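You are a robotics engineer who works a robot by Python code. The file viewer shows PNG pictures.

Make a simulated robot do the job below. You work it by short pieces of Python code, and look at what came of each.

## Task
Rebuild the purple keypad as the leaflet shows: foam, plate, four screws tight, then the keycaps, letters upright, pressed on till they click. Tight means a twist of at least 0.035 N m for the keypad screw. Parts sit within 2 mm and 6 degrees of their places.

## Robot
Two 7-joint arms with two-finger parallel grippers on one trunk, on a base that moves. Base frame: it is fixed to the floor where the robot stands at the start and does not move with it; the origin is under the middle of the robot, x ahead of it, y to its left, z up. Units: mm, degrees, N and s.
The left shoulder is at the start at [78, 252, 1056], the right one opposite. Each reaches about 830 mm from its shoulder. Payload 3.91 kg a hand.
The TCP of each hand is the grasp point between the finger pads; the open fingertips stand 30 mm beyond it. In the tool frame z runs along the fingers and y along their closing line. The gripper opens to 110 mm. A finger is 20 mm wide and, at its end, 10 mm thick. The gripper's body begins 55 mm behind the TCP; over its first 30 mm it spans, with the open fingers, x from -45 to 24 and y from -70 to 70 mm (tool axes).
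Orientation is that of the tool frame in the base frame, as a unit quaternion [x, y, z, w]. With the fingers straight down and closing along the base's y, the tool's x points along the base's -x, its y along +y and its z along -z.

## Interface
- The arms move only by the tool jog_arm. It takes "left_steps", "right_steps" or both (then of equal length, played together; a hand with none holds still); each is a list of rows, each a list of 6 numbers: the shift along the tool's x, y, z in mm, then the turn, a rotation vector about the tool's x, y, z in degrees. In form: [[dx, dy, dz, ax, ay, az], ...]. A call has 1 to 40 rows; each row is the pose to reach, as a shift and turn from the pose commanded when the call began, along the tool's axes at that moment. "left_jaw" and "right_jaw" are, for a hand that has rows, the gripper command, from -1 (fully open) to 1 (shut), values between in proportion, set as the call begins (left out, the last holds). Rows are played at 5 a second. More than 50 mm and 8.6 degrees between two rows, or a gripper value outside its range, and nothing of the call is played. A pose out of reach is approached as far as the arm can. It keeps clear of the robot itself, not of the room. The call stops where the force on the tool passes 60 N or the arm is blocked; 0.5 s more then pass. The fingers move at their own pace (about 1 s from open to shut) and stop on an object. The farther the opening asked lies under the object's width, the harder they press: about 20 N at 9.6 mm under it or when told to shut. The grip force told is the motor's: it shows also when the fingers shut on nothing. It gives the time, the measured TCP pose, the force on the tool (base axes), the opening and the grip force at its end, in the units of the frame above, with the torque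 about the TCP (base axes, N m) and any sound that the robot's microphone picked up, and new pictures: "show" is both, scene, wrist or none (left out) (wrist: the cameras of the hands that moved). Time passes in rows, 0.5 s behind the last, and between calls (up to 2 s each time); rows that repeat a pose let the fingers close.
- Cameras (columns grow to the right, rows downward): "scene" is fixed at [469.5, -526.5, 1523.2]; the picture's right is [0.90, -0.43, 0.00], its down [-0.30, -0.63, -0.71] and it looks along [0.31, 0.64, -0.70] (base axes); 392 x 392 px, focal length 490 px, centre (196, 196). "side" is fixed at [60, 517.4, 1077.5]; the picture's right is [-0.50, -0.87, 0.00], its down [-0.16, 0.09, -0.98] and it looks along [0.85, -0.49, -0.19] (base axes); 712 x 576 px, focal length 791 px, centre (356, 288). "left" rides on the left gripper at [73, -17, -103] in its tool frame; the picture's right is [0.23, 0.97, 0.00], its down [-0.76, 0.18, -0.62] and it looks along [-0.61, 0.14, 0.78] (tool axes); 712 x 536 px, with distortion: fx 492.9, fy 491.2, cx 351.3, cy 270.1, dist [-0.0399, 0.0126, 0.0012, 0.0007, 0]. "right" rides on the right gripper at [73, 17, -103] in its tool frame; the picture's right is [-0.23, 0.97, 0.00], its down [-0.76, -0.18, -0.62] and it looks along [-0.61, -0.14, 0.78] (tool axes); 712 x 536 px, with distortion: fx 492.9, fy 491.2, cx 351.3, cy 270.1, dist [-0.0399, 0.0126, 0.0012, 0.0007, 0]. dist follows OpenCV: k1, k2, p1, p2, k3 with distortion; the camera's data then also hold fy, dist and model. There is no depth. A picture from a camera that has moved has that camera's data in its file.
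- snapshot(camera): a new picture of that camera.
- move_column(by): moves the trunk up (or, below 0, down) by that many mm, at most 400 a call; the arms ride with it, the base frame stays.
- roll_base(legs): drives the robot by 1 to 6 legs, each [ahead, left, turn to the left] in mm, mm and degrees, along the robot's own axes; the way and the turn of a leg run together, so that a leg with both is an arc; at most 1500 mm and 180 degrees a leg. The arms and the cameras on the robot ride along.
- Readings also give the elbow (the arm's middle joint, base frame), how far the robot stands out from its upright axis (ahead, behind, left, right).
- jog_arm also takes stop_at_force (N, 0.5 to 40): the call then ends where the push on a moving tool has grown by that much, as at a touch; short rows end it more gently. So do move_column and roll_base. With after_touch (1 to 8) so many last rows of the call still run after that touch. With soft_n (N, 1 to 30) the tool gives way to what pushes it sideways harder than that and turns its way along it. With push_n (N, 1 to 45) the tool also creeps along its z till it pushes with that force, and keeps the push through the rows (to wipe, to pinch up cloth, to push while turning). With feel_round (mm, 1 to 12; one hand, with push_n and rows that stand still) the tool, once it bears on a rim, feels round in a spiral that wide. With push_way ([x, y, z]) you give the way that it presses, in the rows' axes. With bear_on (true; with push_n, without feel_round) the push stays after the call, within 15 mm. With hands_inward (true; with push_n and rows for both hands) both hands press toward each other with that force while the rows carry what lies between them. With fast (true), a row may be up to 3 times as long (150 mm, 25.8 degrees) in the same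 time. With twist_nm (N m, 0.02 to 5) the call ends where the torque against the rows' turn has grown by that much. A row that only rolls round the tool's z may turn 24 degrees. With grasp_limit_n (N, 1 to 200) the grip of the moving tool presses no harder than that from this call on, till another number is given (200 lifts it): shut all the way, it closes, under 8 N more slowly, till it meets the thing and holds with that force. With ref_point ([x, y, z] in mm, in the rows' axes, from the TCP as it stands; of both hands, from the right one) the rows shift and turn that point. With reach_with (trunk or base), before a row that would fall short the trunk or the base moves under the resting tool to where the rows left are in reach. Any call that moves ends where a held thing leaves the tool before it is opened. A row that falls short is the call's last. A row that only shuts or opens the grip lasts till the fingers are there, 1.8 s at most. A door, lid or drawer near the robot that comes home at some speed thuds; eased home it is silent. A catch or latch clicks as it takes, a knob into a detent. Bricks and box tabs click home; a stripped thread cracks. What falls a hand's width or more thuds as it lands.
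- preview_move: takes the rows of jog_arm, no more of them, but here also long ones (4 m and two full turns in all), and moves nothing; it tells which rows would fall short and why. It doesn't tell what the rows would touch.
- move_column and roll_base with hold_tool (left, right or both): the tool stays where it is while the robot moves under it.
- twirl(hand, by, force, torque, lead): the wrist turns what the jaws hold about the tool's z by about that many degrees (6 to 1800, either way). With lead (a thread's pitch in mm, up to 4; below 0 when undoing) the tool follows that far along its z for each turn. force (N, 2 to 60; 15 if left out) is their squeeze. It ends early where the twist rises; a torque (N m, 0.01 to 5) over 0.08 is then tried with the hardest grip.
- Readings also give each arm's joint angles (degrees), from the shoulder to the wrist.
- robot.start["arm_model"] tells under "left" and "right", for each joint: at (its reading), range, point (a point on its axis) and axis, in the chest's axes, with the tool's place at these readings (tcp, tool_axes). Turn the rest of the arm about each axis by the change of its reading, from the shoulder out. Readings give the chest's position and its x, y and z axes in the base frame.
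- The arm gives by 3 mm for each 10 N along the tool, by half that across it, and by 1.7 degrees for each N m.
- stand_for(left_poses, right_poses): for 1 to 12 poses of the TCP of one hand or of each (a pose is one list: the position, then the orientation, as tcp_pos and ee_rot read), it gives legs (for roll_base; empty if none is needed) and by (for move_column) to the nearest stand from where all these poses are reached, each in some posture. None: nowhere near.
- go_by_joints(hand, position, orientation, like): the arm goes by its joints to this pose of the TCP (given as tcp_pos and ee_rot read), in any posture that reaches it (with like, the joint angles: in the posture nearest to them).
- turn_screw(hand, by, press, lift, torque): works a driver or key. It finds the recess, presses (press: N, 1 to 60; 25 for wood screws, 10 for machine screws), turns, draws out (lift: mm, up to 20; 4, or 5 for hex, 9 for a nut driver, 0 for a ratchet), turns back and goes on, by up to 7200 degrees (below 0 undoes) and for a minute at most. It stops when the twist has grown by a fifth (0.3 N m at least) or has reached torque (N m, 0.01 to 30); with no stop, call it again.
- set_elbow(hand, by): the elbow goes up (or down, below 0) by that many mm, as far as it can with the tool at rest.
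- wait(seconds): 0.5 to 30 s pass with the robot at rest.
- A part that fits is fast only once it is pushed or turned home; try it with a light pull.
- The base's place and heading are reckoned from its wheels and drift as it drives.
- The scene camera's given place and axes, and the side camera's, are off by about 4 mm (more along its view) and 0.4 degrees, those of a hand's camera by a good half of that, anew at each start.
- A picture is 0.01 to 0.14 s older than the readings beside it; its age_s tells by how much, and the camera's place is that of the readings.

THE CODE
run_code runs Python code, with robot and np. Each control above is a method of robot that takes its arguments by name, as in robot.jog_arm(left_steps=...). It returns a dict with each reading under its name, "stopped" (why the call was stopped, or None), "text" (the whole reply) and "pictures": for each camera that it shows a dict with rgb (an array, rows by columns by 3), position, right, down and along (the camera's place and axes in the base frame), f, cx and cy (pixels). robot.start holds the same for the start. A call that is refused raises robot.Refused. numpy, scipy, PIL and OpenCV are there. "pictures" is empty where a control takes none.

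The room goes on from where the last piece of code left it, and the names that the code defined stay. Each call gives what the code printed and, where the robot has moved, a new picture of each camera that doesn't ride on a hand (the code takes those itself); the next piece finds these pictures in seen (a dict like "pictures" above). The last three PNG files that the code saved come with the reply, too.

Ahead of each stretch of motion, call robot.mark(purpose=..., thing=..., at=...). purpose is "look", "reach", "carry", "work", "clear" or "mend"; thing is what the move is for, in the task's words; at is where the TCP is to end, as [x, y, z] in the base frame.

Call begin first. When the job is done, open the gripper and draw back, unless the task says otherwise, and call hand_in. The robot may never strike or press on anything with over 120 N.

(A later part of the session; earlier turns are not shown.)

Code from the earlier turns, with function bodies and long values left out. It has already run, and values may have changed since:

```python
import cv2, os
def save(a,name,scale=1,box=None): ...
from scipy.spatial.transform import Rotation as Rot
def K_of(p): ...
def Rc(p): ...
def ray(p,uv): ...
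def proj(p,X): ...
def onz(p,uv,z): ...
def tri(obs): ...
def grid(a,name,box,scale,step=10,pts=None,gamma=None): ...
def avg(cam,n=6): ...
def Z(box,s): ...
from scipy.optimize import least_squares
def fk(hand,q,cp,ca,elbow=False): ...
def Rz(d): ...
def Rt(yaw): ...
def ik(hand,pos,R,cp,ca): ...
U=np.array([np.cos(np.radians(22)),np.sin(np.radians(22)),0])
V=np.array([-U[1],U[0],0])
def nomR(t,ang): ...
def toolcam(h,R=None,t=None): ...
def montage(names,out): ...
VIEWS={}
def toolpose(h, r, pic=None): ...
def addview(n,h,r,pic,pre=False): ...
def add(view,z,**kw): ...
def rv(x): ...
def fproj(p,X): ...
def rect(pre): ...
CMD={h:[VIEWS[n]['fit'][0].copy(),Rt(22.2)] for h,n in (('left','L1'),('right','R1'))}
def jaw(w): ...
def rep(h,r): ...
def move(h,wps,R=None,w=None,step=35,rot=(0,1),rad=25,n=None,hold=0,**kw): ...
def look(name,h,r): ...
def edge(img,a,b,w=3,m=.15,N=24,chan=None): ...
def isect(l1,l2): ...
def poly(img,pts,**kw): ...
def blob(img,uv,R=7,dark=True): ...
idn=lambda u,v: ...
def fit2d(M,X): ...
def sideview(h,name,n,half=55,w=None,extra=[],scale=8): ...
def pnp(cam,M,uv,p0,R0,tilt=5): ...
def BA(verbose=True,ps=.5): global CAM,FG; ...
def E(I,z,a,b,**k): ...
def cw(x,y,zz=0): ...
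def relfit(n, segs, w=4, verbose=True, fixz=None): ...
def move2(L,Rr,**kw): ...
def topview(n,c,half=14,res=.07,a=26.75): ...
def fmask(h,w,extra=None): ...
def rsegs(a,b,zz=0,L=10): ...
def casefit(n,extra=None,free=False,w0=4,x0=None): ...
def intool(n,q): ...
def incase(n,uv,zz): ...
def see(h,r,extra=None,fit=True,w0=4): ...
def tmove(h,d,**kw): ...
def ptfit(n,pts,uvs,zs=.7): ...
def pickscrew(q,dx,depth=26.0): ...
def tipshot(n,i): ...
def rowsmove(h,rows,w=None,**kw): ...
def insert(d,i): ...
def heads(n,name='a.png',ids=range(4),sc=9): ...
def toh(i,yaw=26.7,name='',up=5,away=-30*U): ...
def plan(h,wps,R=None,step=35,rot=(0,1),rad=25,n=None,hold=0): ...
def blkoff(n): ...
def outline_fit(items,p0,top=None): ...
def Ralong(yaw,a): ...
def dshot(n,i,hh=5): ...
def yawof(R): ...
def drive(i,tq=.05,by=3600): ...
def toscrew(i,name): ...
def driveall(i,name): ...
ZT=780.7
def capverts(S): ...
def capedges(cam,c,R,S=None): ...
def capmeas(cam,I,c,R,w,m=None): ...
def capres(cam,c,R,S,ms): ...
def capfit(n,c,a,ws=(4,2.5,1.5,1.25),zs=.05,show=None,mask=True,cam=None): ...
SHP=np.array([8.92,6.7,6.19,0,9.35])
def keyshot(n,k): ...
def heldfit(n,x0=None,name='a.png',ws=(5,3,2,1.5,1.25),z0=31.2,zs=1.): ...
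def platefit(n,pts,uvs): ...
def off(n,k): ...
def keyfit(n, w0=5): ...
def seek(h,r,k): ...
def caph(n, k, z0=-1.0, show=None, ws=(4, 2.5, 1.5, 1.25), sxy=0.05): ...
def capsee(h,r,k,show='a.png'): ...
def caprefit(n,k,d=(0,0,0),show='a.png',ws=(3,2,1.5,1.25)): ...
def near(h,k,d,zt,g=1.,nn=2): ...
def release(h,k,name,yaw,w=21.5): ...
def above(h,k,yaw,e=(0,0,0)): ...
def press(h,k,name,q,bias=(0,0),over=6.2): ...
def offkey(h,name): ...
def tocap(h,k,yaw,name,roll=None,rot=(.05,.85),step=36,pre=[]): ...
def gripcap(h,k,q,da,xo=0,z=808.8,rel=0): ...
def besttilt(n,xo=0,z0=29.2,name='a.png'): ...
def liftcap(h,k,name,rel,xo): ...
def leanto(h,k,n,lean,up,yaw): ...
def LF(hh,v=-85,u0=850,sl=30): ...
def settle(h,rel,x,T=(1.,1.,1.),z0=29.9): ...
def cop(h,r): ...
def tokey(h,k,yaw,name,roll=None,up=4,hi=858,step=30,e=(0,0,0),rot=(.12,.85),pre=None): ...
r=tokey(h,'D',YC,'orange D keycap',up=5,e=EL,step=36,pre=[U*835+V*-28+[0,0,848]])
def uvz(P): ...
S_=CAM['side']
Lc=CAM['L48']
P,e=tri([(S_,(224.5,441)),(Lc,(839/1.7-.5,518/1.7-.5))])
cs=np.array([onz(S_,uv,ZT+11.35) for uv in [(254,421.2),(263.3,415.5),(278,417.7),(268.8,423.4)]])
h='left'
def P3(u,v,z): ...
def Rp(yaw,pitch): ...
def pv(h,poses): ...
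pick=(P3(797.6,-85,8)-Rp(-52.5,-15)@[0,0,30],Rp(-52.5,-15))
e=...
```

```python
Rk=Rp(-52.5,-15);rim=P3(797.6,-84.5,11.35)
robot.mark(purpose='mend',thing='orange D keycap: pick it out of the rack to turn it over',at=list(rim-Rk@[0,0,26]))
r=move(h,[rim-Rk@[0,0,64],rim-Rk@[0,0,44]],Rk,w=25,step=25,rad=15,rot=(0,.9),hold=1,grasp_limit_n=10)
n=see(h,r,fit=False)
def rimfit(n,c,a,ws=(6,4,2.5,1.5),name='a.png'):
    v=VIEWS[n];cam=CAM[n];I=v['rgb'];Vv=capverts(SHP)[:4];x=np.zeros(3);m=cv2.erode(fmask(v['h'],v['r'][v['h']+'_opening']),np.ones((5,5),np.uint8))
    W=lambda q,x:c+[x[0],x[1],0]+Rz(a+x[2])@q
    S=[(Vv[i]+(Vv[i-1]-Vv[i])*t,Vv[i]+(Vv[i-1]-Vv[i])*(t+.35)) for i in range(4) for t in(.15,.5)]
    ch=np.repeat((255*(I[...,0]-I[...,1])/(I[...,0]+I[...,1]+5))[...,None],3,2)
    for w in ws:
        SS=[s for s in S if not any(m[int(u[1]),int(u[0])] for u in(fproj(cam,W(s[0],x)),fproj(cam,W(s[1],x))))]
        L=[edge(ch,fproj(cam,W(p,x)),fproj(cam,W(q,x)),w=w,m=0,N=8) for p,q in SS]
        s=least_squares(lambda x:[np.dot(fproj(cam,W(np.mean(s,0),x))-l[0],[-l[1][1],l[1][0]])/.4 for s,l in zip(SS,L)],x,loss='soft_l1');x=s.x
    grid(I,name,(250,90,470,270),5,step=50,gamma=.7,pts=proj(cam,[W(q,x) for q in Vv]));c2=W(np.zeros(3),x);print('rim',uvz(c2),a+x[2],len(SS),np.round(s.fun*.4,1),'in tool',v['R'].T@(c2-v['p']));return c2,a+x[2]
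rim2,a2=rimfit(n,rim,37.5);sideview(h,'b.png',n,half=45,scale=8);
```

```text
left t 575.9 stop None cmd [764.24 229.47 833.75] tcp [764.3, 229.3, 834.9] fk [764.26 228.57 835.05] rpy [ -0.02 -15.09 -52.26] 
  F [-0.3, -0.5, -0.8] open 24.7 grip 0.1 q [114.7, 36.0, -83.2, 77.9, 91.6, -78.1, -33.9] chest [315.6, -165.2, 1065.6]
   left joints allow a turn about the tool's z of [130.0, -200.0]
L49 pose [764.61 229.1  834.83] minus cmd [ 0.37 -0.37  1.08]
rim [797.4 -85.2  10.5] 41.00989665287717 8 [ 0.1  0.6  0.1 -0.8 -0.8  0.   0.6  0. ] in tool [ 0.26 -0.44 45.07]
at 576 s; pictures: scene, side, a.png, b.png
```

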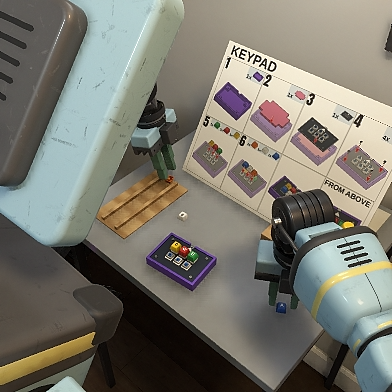

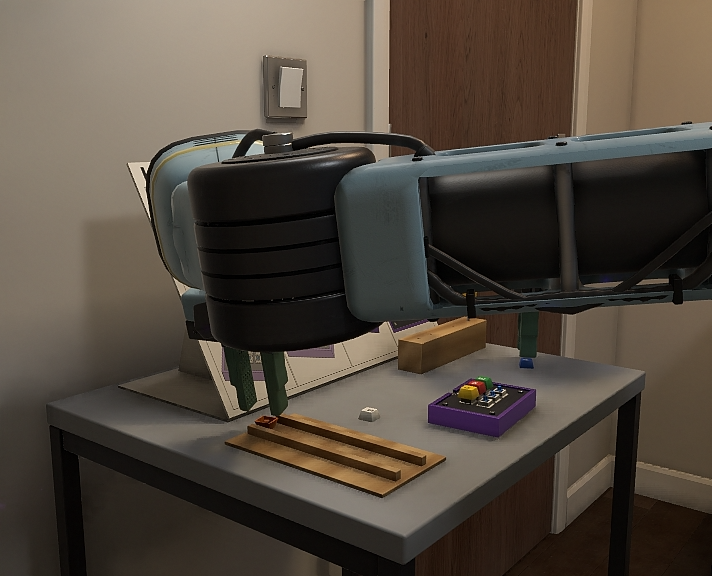

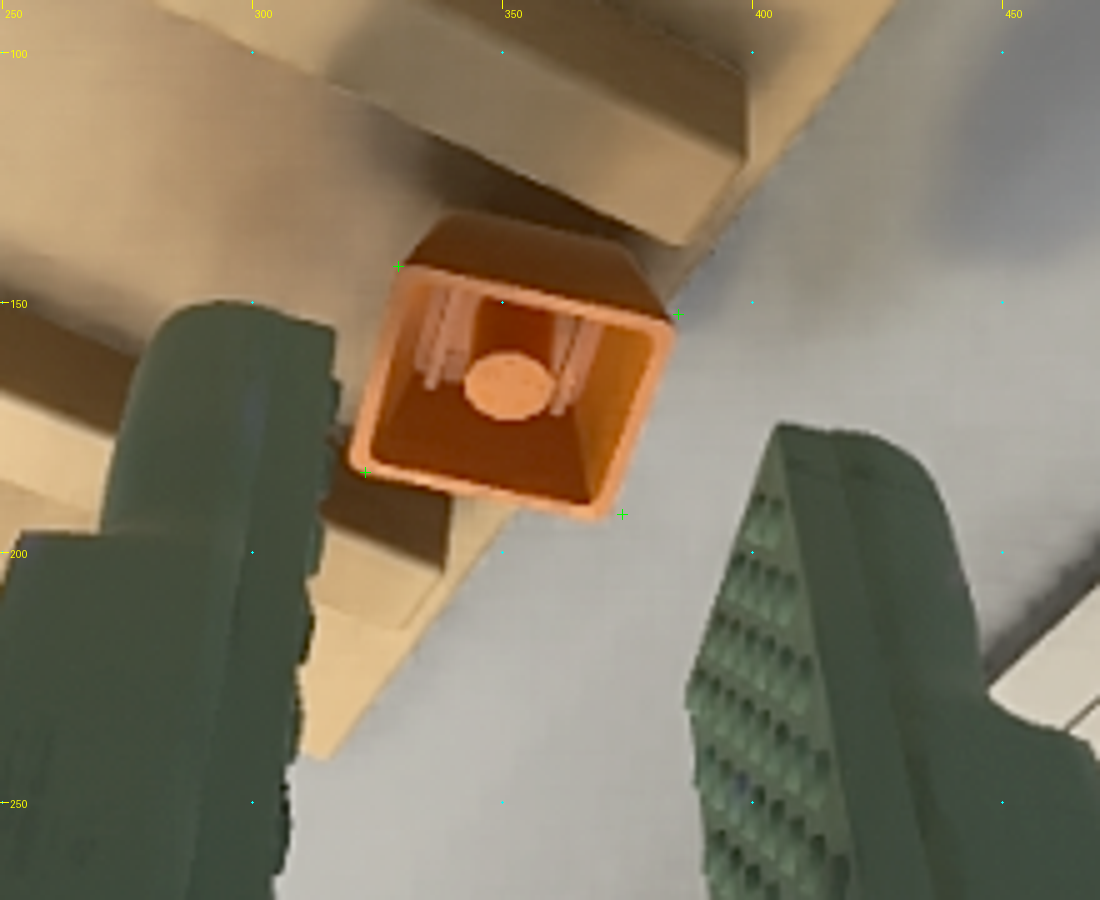

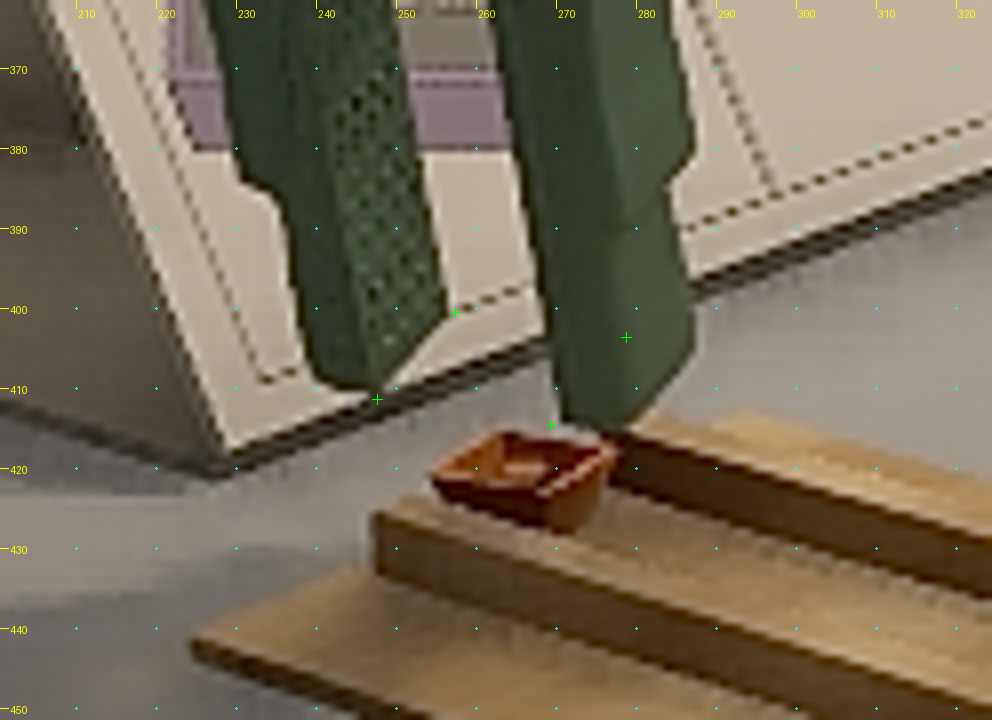

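```python
cs=np.array([onz(CAM[n],np.array(uv)/5+[249.5,89.5],rim[2]) for uv in [(400,262),(680,320),(603,522),(347,467)]]);rim2=cs.mean(0)
an=[(np.degrees(np.arctan2(*(cs[(i+1)%4]-cs[i])[1::-1]))%90) for i in range(4)];print(uvz(rim2),an,np.linalg.norm(cs-np.roll(cs,1,0),axis=1))
for nm,uv,hh in [('rib R inner foot',(452,495),2),('rib R inner top',(443,572),9.5),('rib L inner top',(683,245),9.5)]: print(nm,uvz(onz(CAM[n],np.array(uv)/5+[249.5,89.5],779.9+hh)))
a2=np.mean(an);Rk=Rp(a2-90,-15);tip=rim2+Rz(a2+90)@[2,0,-3.9];g=tip-Rk@[0,0,30]
r=move(h,[g],Rk,n=4,hold=1,stop_at_force=5)
n=see(h,r,fit=False);v=VIEWS[n];print('tip-rim',Rz(-a2-90)@(v['p']+v['R']@[0,0,30]-rim2));grid(v['rgb'],'c.png',(250,90,470,270),5,step=50,gamma=.7)
assert not r['stopped']
r=rowsmove(h,[[0,0,0]],w=0,grasp_limit_n=6)
n=see(h,r,fit=False);grid(VIEWS[n]['rgb'],'a.png',(250,90,470,270),5,step=50,gamma=.7);sideview(h,'b.png',n,half=45,scale=8);
```

```text
[797.  -85.6  10.5] [np.float64(38.43168192379772), np.float64(36.85942297530478), np.float64(36.99432729362573), np.float64(36.840817317726675)] [18.03 17.99 18.48 17.99]
rib R inner foot [ 801.4 -103.6    1.2]
rib R inner top [ 801.6 -104.     8.7]
rib L inner top [801.1 -70.4   8.7]
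left t 577.1 stop None cmd [765.09 226.98 816.33] tcp [766.7, 226.0, 817.2] fk [765.62 225.59 816.  ] rpy [ -0.04 -15.01 -52.81] 
  F [0.1, 0.9, -0.1] open 24.7 grip 0.0 q [112.9, 35.3, -83.5, 77.1, 90.6, -76.6, -34.7] chest [315.6, -165.2, 1065.6]
   left joints allow a turn about the tool's z of [130.0, -200.0]
L50 pose [766.42 226.13 816.81] minus cmd [ 1.33 -0.85  0.48]
tip-rim [ 0.52 -0.51 -3.42]
left t 578.1 stop None cmd [765.09 226.98 816.33] tcp [766.8, 225.9, 817.4] fk [765.96 225.46 817.62] rpy [  0.05 -15.01 -52.88] 
  F [-0.6, -0.7, 0.3] open 17.9 grip 4.5 q [113.0, 35.3, -83.4, 77.2, 90.5, -76.7, -34.7] chest [315.6, -165.2, 1065.6]
   left_mean force [0.17, 0.24, 0.16]
   right_mean force [-0.13, -0.07, -0.19]
   left joints allow a turn about the tool's z of [130.0, -200.0]
L51 pose [766.61 226.03 817.49] minus cmd [ 1.52 -0.95  1.16]
at 578 s; pictures: scene, side, c.png, a.png, b.png
```

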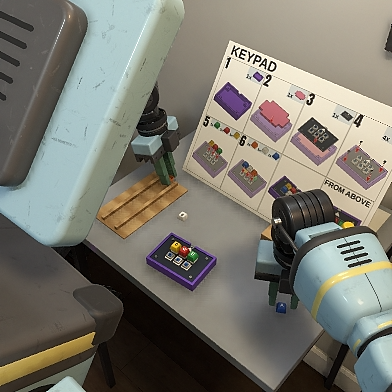

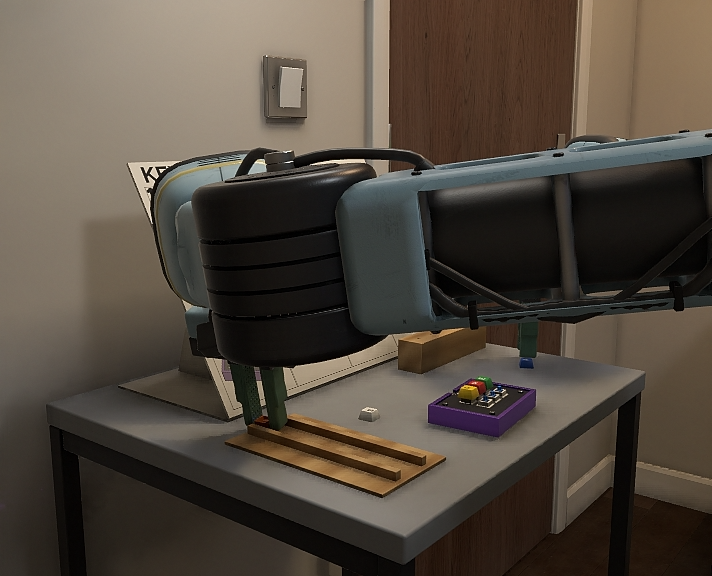

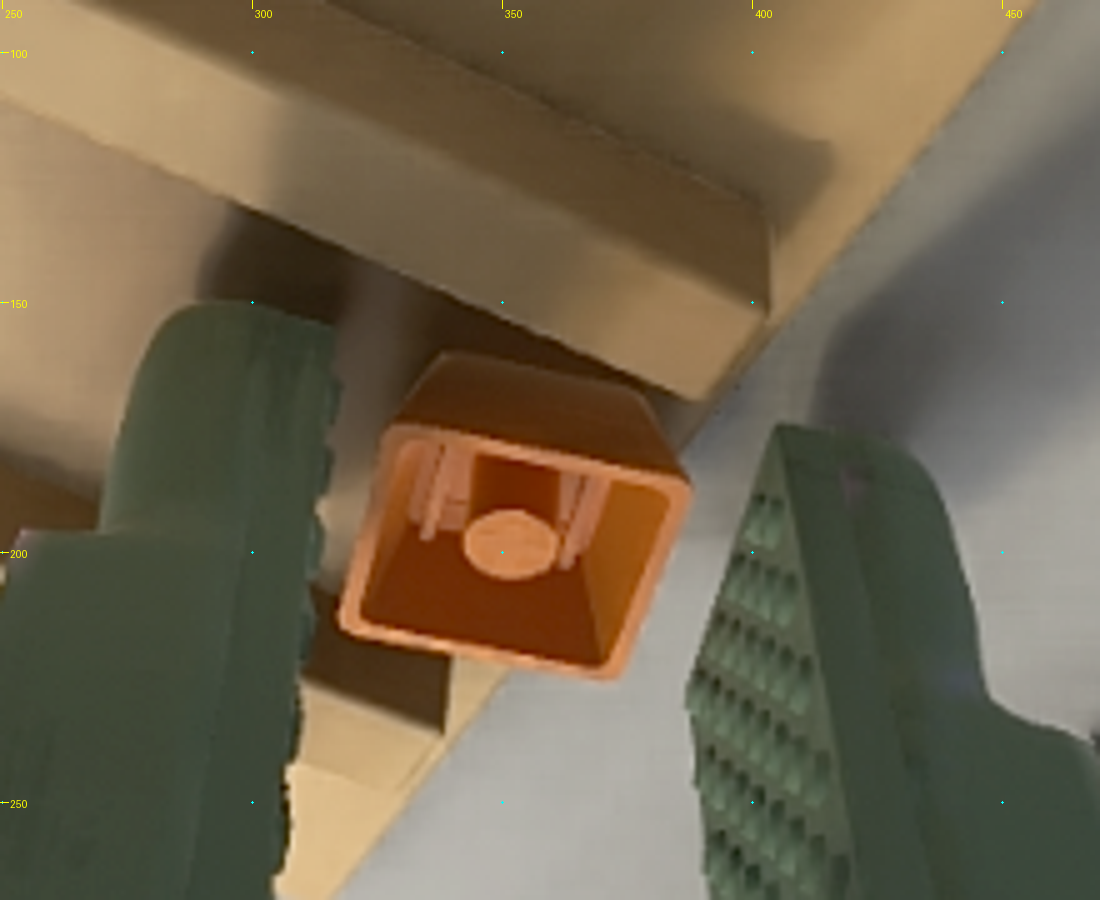

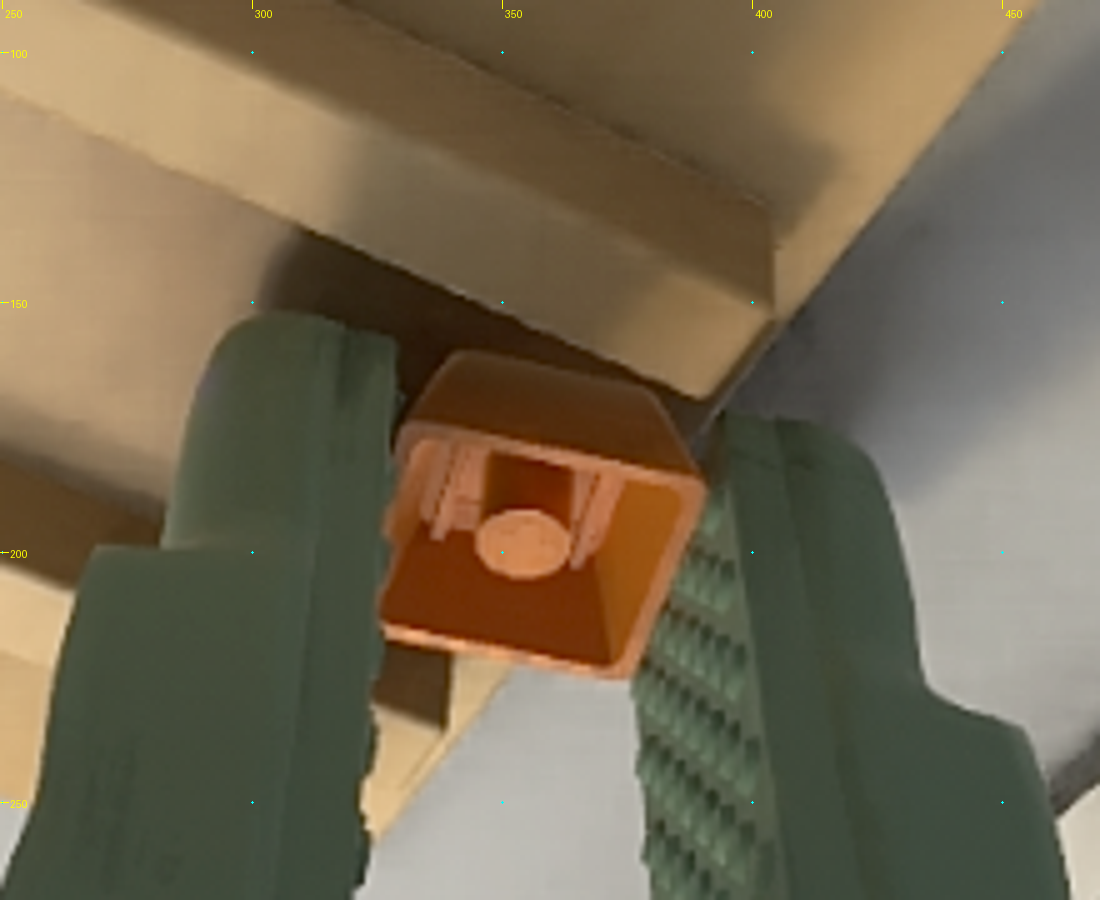

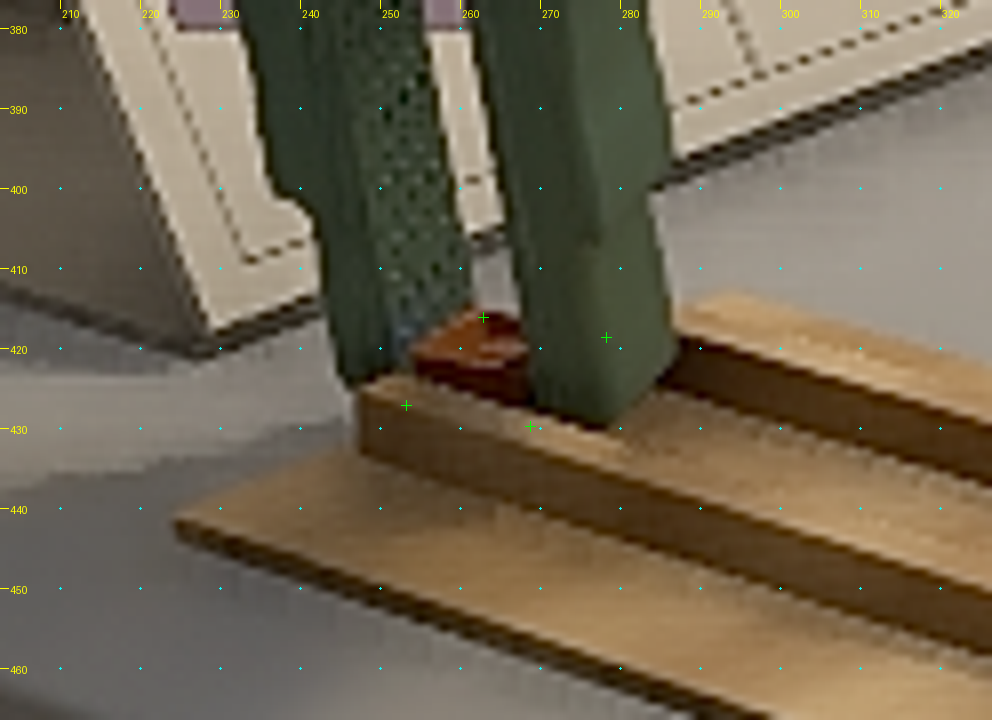

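```python
def tiprows(h,poses,tp=(0,0,30)):
    p0,R0=CMD[h];return [np.r_[R0.T@(t-R@np.array(tp,float)-p0),Rot.from_matrix(R0.T@R).as_rotvec(degrees=True)] for t,R in poses]
t0=CMD[h][0]+CMD[h][1]@[0,0,30];YF=-143;y0=a2-90;t1=P3(785,-162,13);poses=[(t0+[0,0,7],Rk),(t0+[0,0,17],Rp(y0,-13))]
N=16
for i in range(1,N+1):
    s=i/N;f=min(1,s*1.5);f=f*f*(3-2*f);p=t0+(t1-t0)*f;p[2]=np.interp(s,[0,.1,.55,1],[t0[2]+17,t0[2]+21,t0[2]+19,t1[2]])
    poses.append((p,Rp(y0+(YF-y0)*s,-13+71*s)))
rows=tiprows(h,poses);print(robot.preview_move(left_steps=[[float(x) for x in q] for q in rows])['text'][:200])
r=rowsmove(h,rows[:13])
n=see(h,r,fit=False);grid(VIEWS[n]['rgb'],'a.png',(250,90,470,270),5,step=50,gamma=.7)
```

```text
every row is in reach
left t 581.1 stop None cmd [781.17 127.93 826.57] tcp [781.4, 127.7, 828.3] fk [782.4  128.31 828.08] rpy [   0.32   35.88 -114.61] 
  F [0.0, 0.3, -0.3] open 17.9 grip 4.4 q [125.6, 12.2, -107.0, 86.9, 62.2, -91.4, -59.0] chest [316.4, -164.2, 1067.5]
   left joints allow a turn about the tool's z of [120.0, -260.0]
L52 pose [781.99 127.75 828.34] minus cmd [ 0.82 -0.17  1.77]
at 581 s; pictures: scene, side, a.png
```

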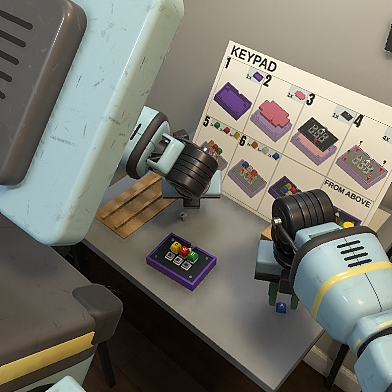

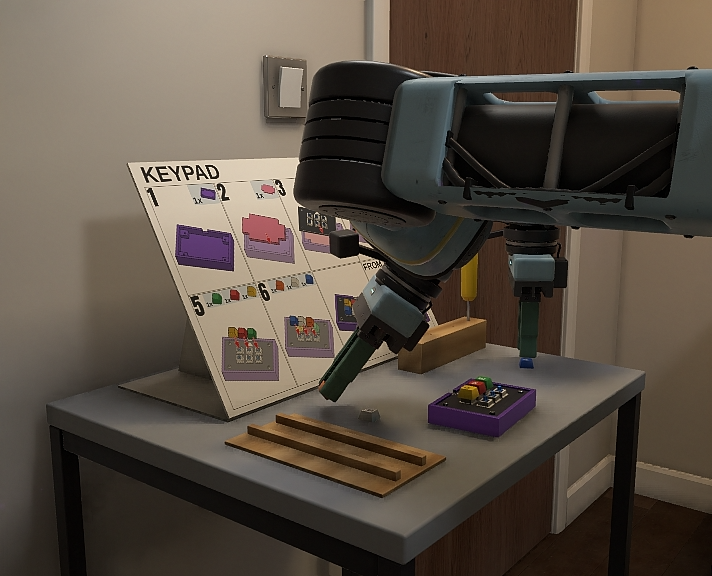

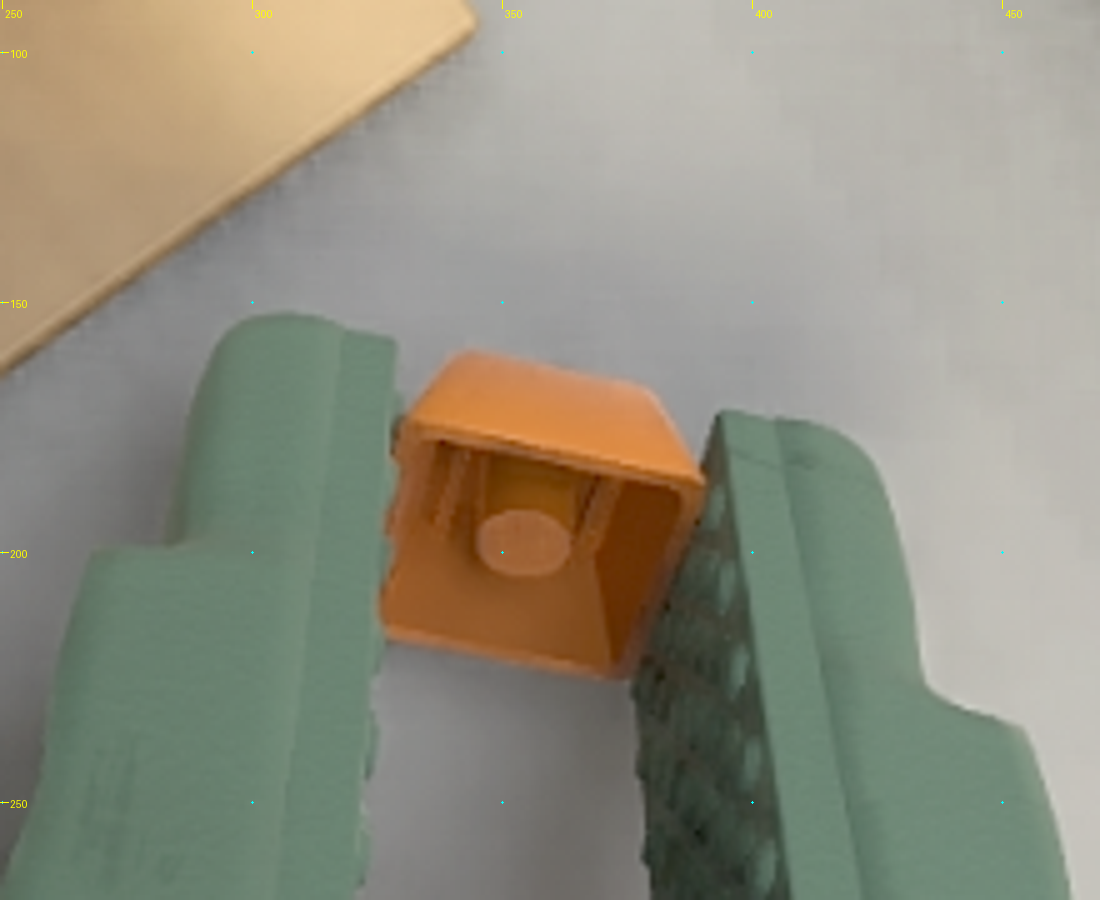

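```python
r=rowsmove(h,tiprows(h,poses[13:]))
p,R=toolpose(h,r);print('corner height',(p+R@[-10,0,30])[2]-779.9)
sd=avg('side');grid(sd['rgb'],'b.png',(280,270,560,450),4.5,step=50,gamma=.7)
n=see(h,r,fit=False);grid(VIEWS[n]['rgb'],'a.png',(250,90,470,270),5,step=50,gamma=.7)
```

```text
left t 582.6 stop None cmd [768.21 128.55 808.8 ] tcp [770.0, 128.9, 809.3] fk [769.86 129.6  809.8 ] rpy [   0.19   57.79 -142.69] 
  F [-0.6, -0.1, 0.3] open 17.9 grip 4.3 q [128.1, 16.2, -122.6, 106.3, 30.8, -84.5, -56.2] chest [316.5, -164.2, 1067.5]
   left joints allow a turn about the tool's z of [130.0, -320.0]
corner height 5.197820030174967
L53 pose [769.84 128.84 809.52] minus cmd [1.63 0.29 0.72]
at 583 s; pictures: scene, side, b.png, a.png
```

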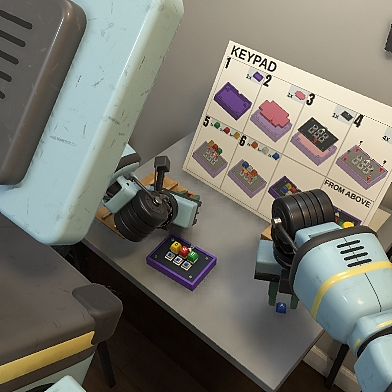

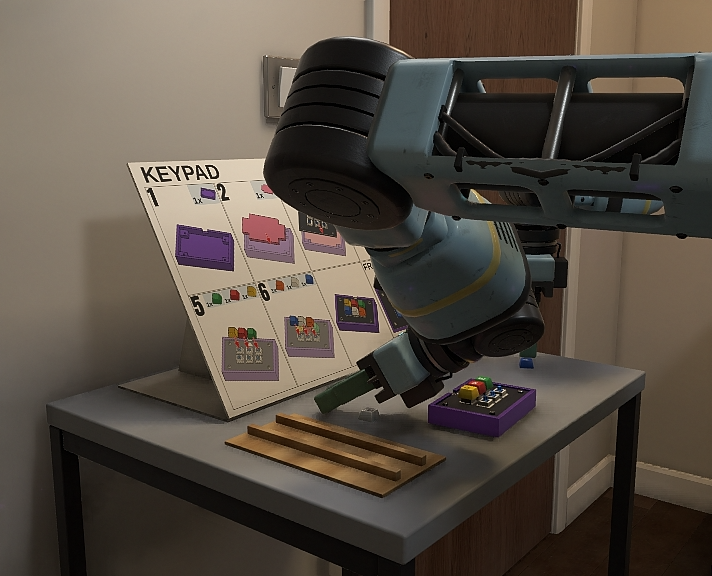

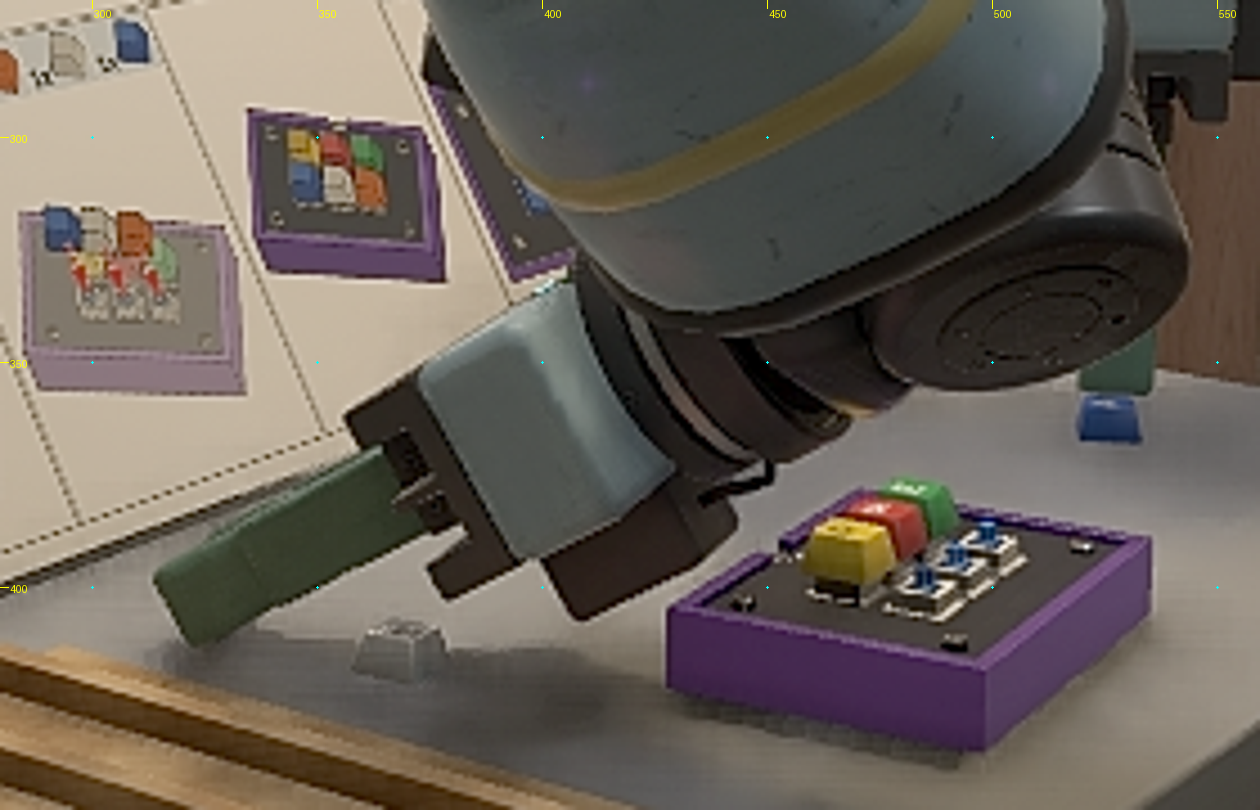

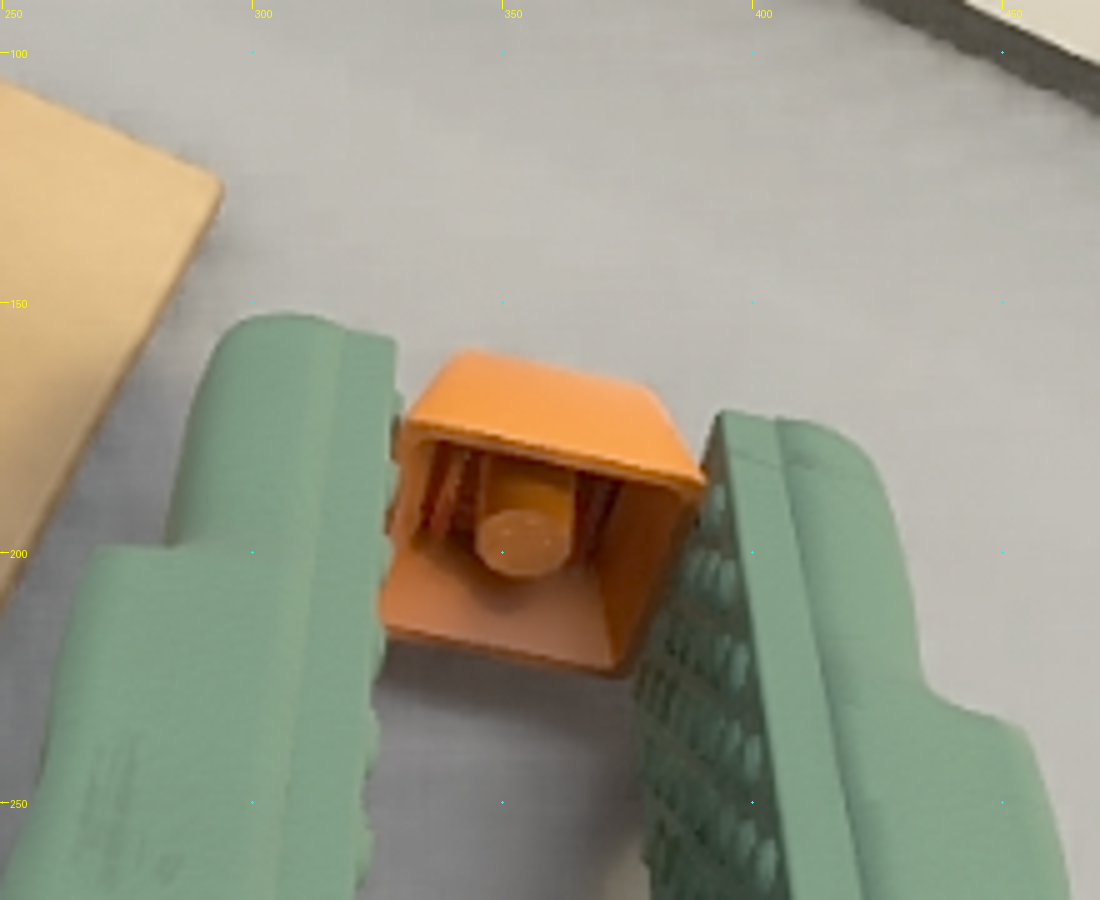

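```python
r=move(h,[CMD[h][0]-[0,0,4.6]],n=3,hold=1,stop_at_force=3)
p,R=toolpose(h,r);print('corner height',(p+R@[-10,0,30])[2]-779.9)
r=rowsmove(h,[[0,0,0]],w=25)
sd=avg('side');grid(sd['rgb'],'b.png',(280,360,400,440),9,step=20,gamma=.7)
n=see(h,r,fit=False);grid(VIEWS[n]['rgb'],'a.png',(250,90,470,270),5,step=50,gamma=.7)
```

```text
left t 583.7 stop None cmd [768.21 128.55 804.2 ] tcp [768.0, 128.5, 805.0] fk [769.11 129.41 804.44] rpy [   0.19   57.87 -142.71] 
  F [0.5, -0.2, -0.2] open 17.9 grip 4.2 q [127.5, 16.0, -122.9, 106.0, 30.3, -84.5, -55.8] chest [316.5, -164.1, 1067.5]
   left joints allow a turn about the tool's z of [130.0, -320.0]
corner height 0.39530137776887386
left t 584.3 stop None cmd [768.21 128.55 804.2 ] tcp [767.9, 128.7, 805.1] fk [769.11 129.41 804.44] rpy [   0.19   57.87 -142.71] 
  F [0.7, 0.3, 0.9] open 24.7 grip 0.2 q [127.5, 16.0, -122.9, 106.0, 30.3, -84.5, -55.8] chest [316.5, -164.1, 1067.5]
   left_mean force [-0.15, -0.06, 0.11]
   right_mean force [0.17, -0.32, -0.14]
   left joints allow a turn about the tool's z of [130.0, -320.0]
L54 pose [768.93 128.97 804.82] minus cmd [0.72 0.42 0.63]
at 584 s; pictures: scene, side, b.png, a.png
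```

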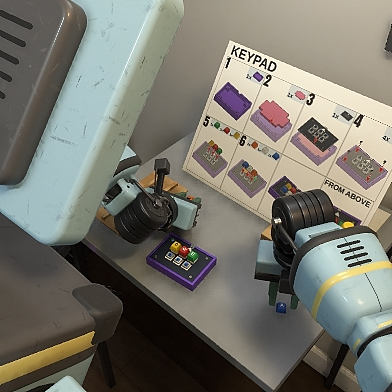

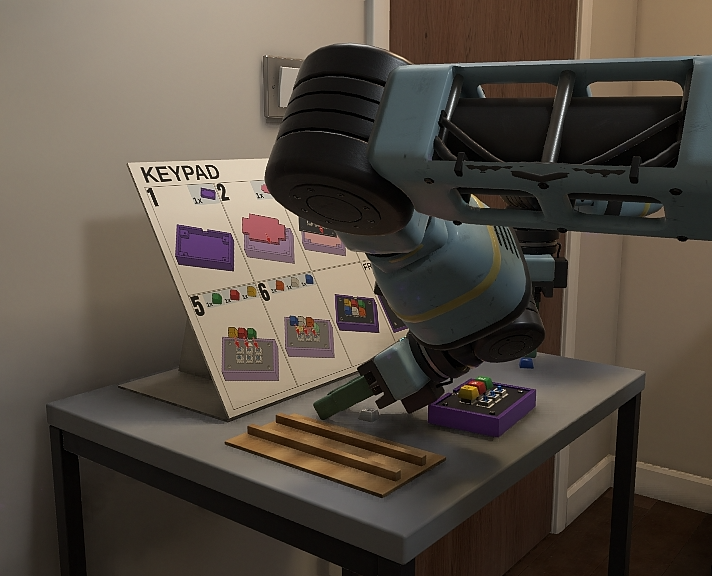

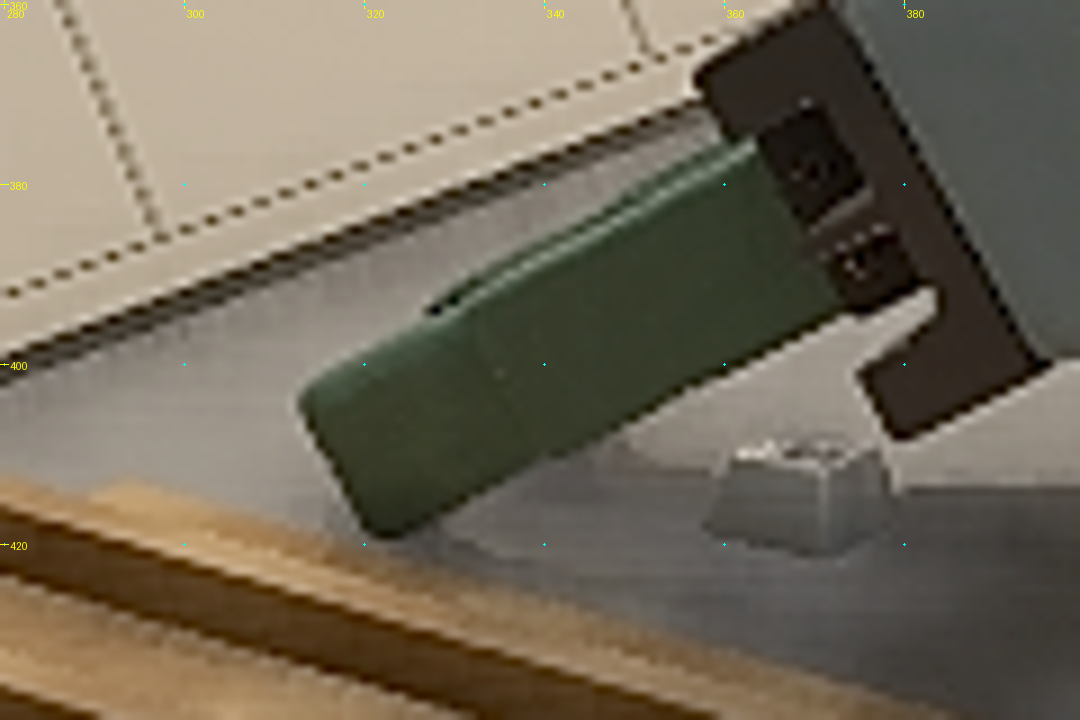

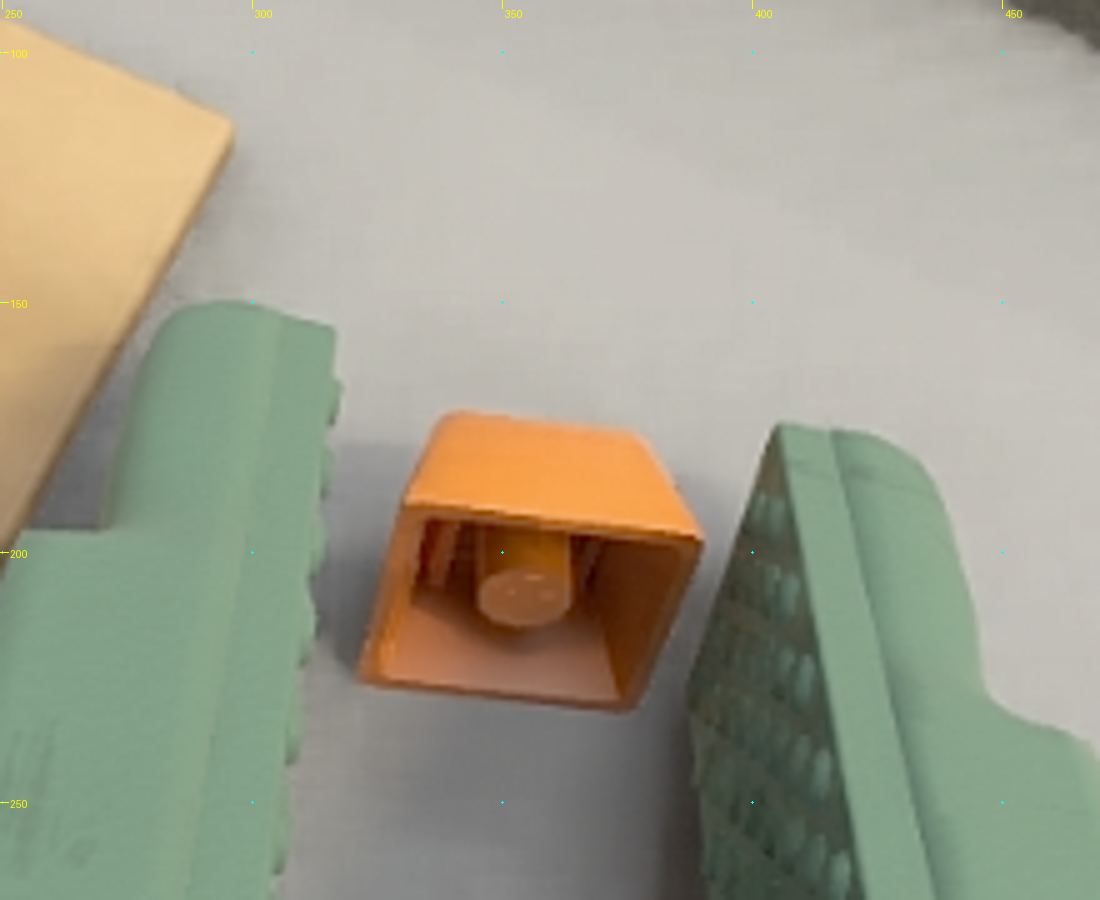

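```python
px=lambda uv:np.array(uv)/5+[249.5,89.5]
B=[onz(CAM[n],px(uv),779.8) for uv in [(355,682),(637,714)]];T=[onz(CAM[n],px(uv),779.8+17.3) for uv in [(404,499),(707,538)]];TT=[onz(CAM[n],px(uv),779.8+12.5) for uv in [(441,409),(643,432)]]
for pr in (B,T,TT): print(uvz(np.mean(pr,0)),round(np.linalg.norm(pr[1]-pr[0]),1),round(np.degrees(np.arctan2(*(pr[1]-pr[0])[1::-1]))-90,1))
Pv=np.mean(B,0);Y2=np.mean([np.degrees(np.arctan2(*(pr[1]-pr[0])[1::-1]))-90 for pr in(B,T)]);sdir=Rz(Y2+180)[:,0]
t0=CMD[h][0]+CMD[h][1]@[0,0,30];t2=Pv+sdir*6.8+[0,0,6]-[.5,.3,.3]
robot.mark(purpose='mend',thing='orange D keycap: grip anew to stand it upright',at=list(t2+[0,0,30]))
N=9;poses=[(t0+(t2-t0)*s+[0,0,3*np.sin(np.pi*s)],Rp(YF+(Y2-YF)*s,58-66*s)) for s in np.arange(1,N+1)/N]
r=rowsmove(h,tiprows(h,poses+poses[-1:]),w=30)
sd=avg('side');grid(sd['rgb'],'b.png',(280,360,400,440),9,step=20,gamma=.7)
n=see(h,r,fit=False);grid(VIEWS[n]['rgb'],'a.png',(250,90,470,270),5,step=50,gamma=.7,pts=proj(CAM[n],B+T+TT));v=VIEWS[n];print('tip-P',Rz(-Y2-180)@(v['p']+v['R']@[0,0,30]-Pv))
```

```text
[ 778.2 -165.2   -0.9] 18.1 -137.9
[ 781.8 -163.9   16.4] 17.7 -138.1
[ 790.3 -160.6   11.6] 12.4 -136.7
left t 586.6 stop None cmd [791.07 145.4  815.21] tcp [791.3, 145.9, 816.3] fk [792.19 145.96 816.7 ] rpy [   0.31   -8.21 -138.11] 
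  F [-0.7, 0.5, -0.1] open 29.5 grip 0.1 q [122.1, 15.0, -99.7, 60.0, 102.1, -84.6, -116.6] chest [316.3, -164.1, 1067.6]
   left joints allow a turn about the tool's z of [50.0, -300.0]
L55 pose [791.76 145.58 816.46] minus cmd [0.69 0.18 1.25]
tip-P [ 6.75 -0.37  6.96]
at 587 s; pictures: scene, side, b.png, a.png
```

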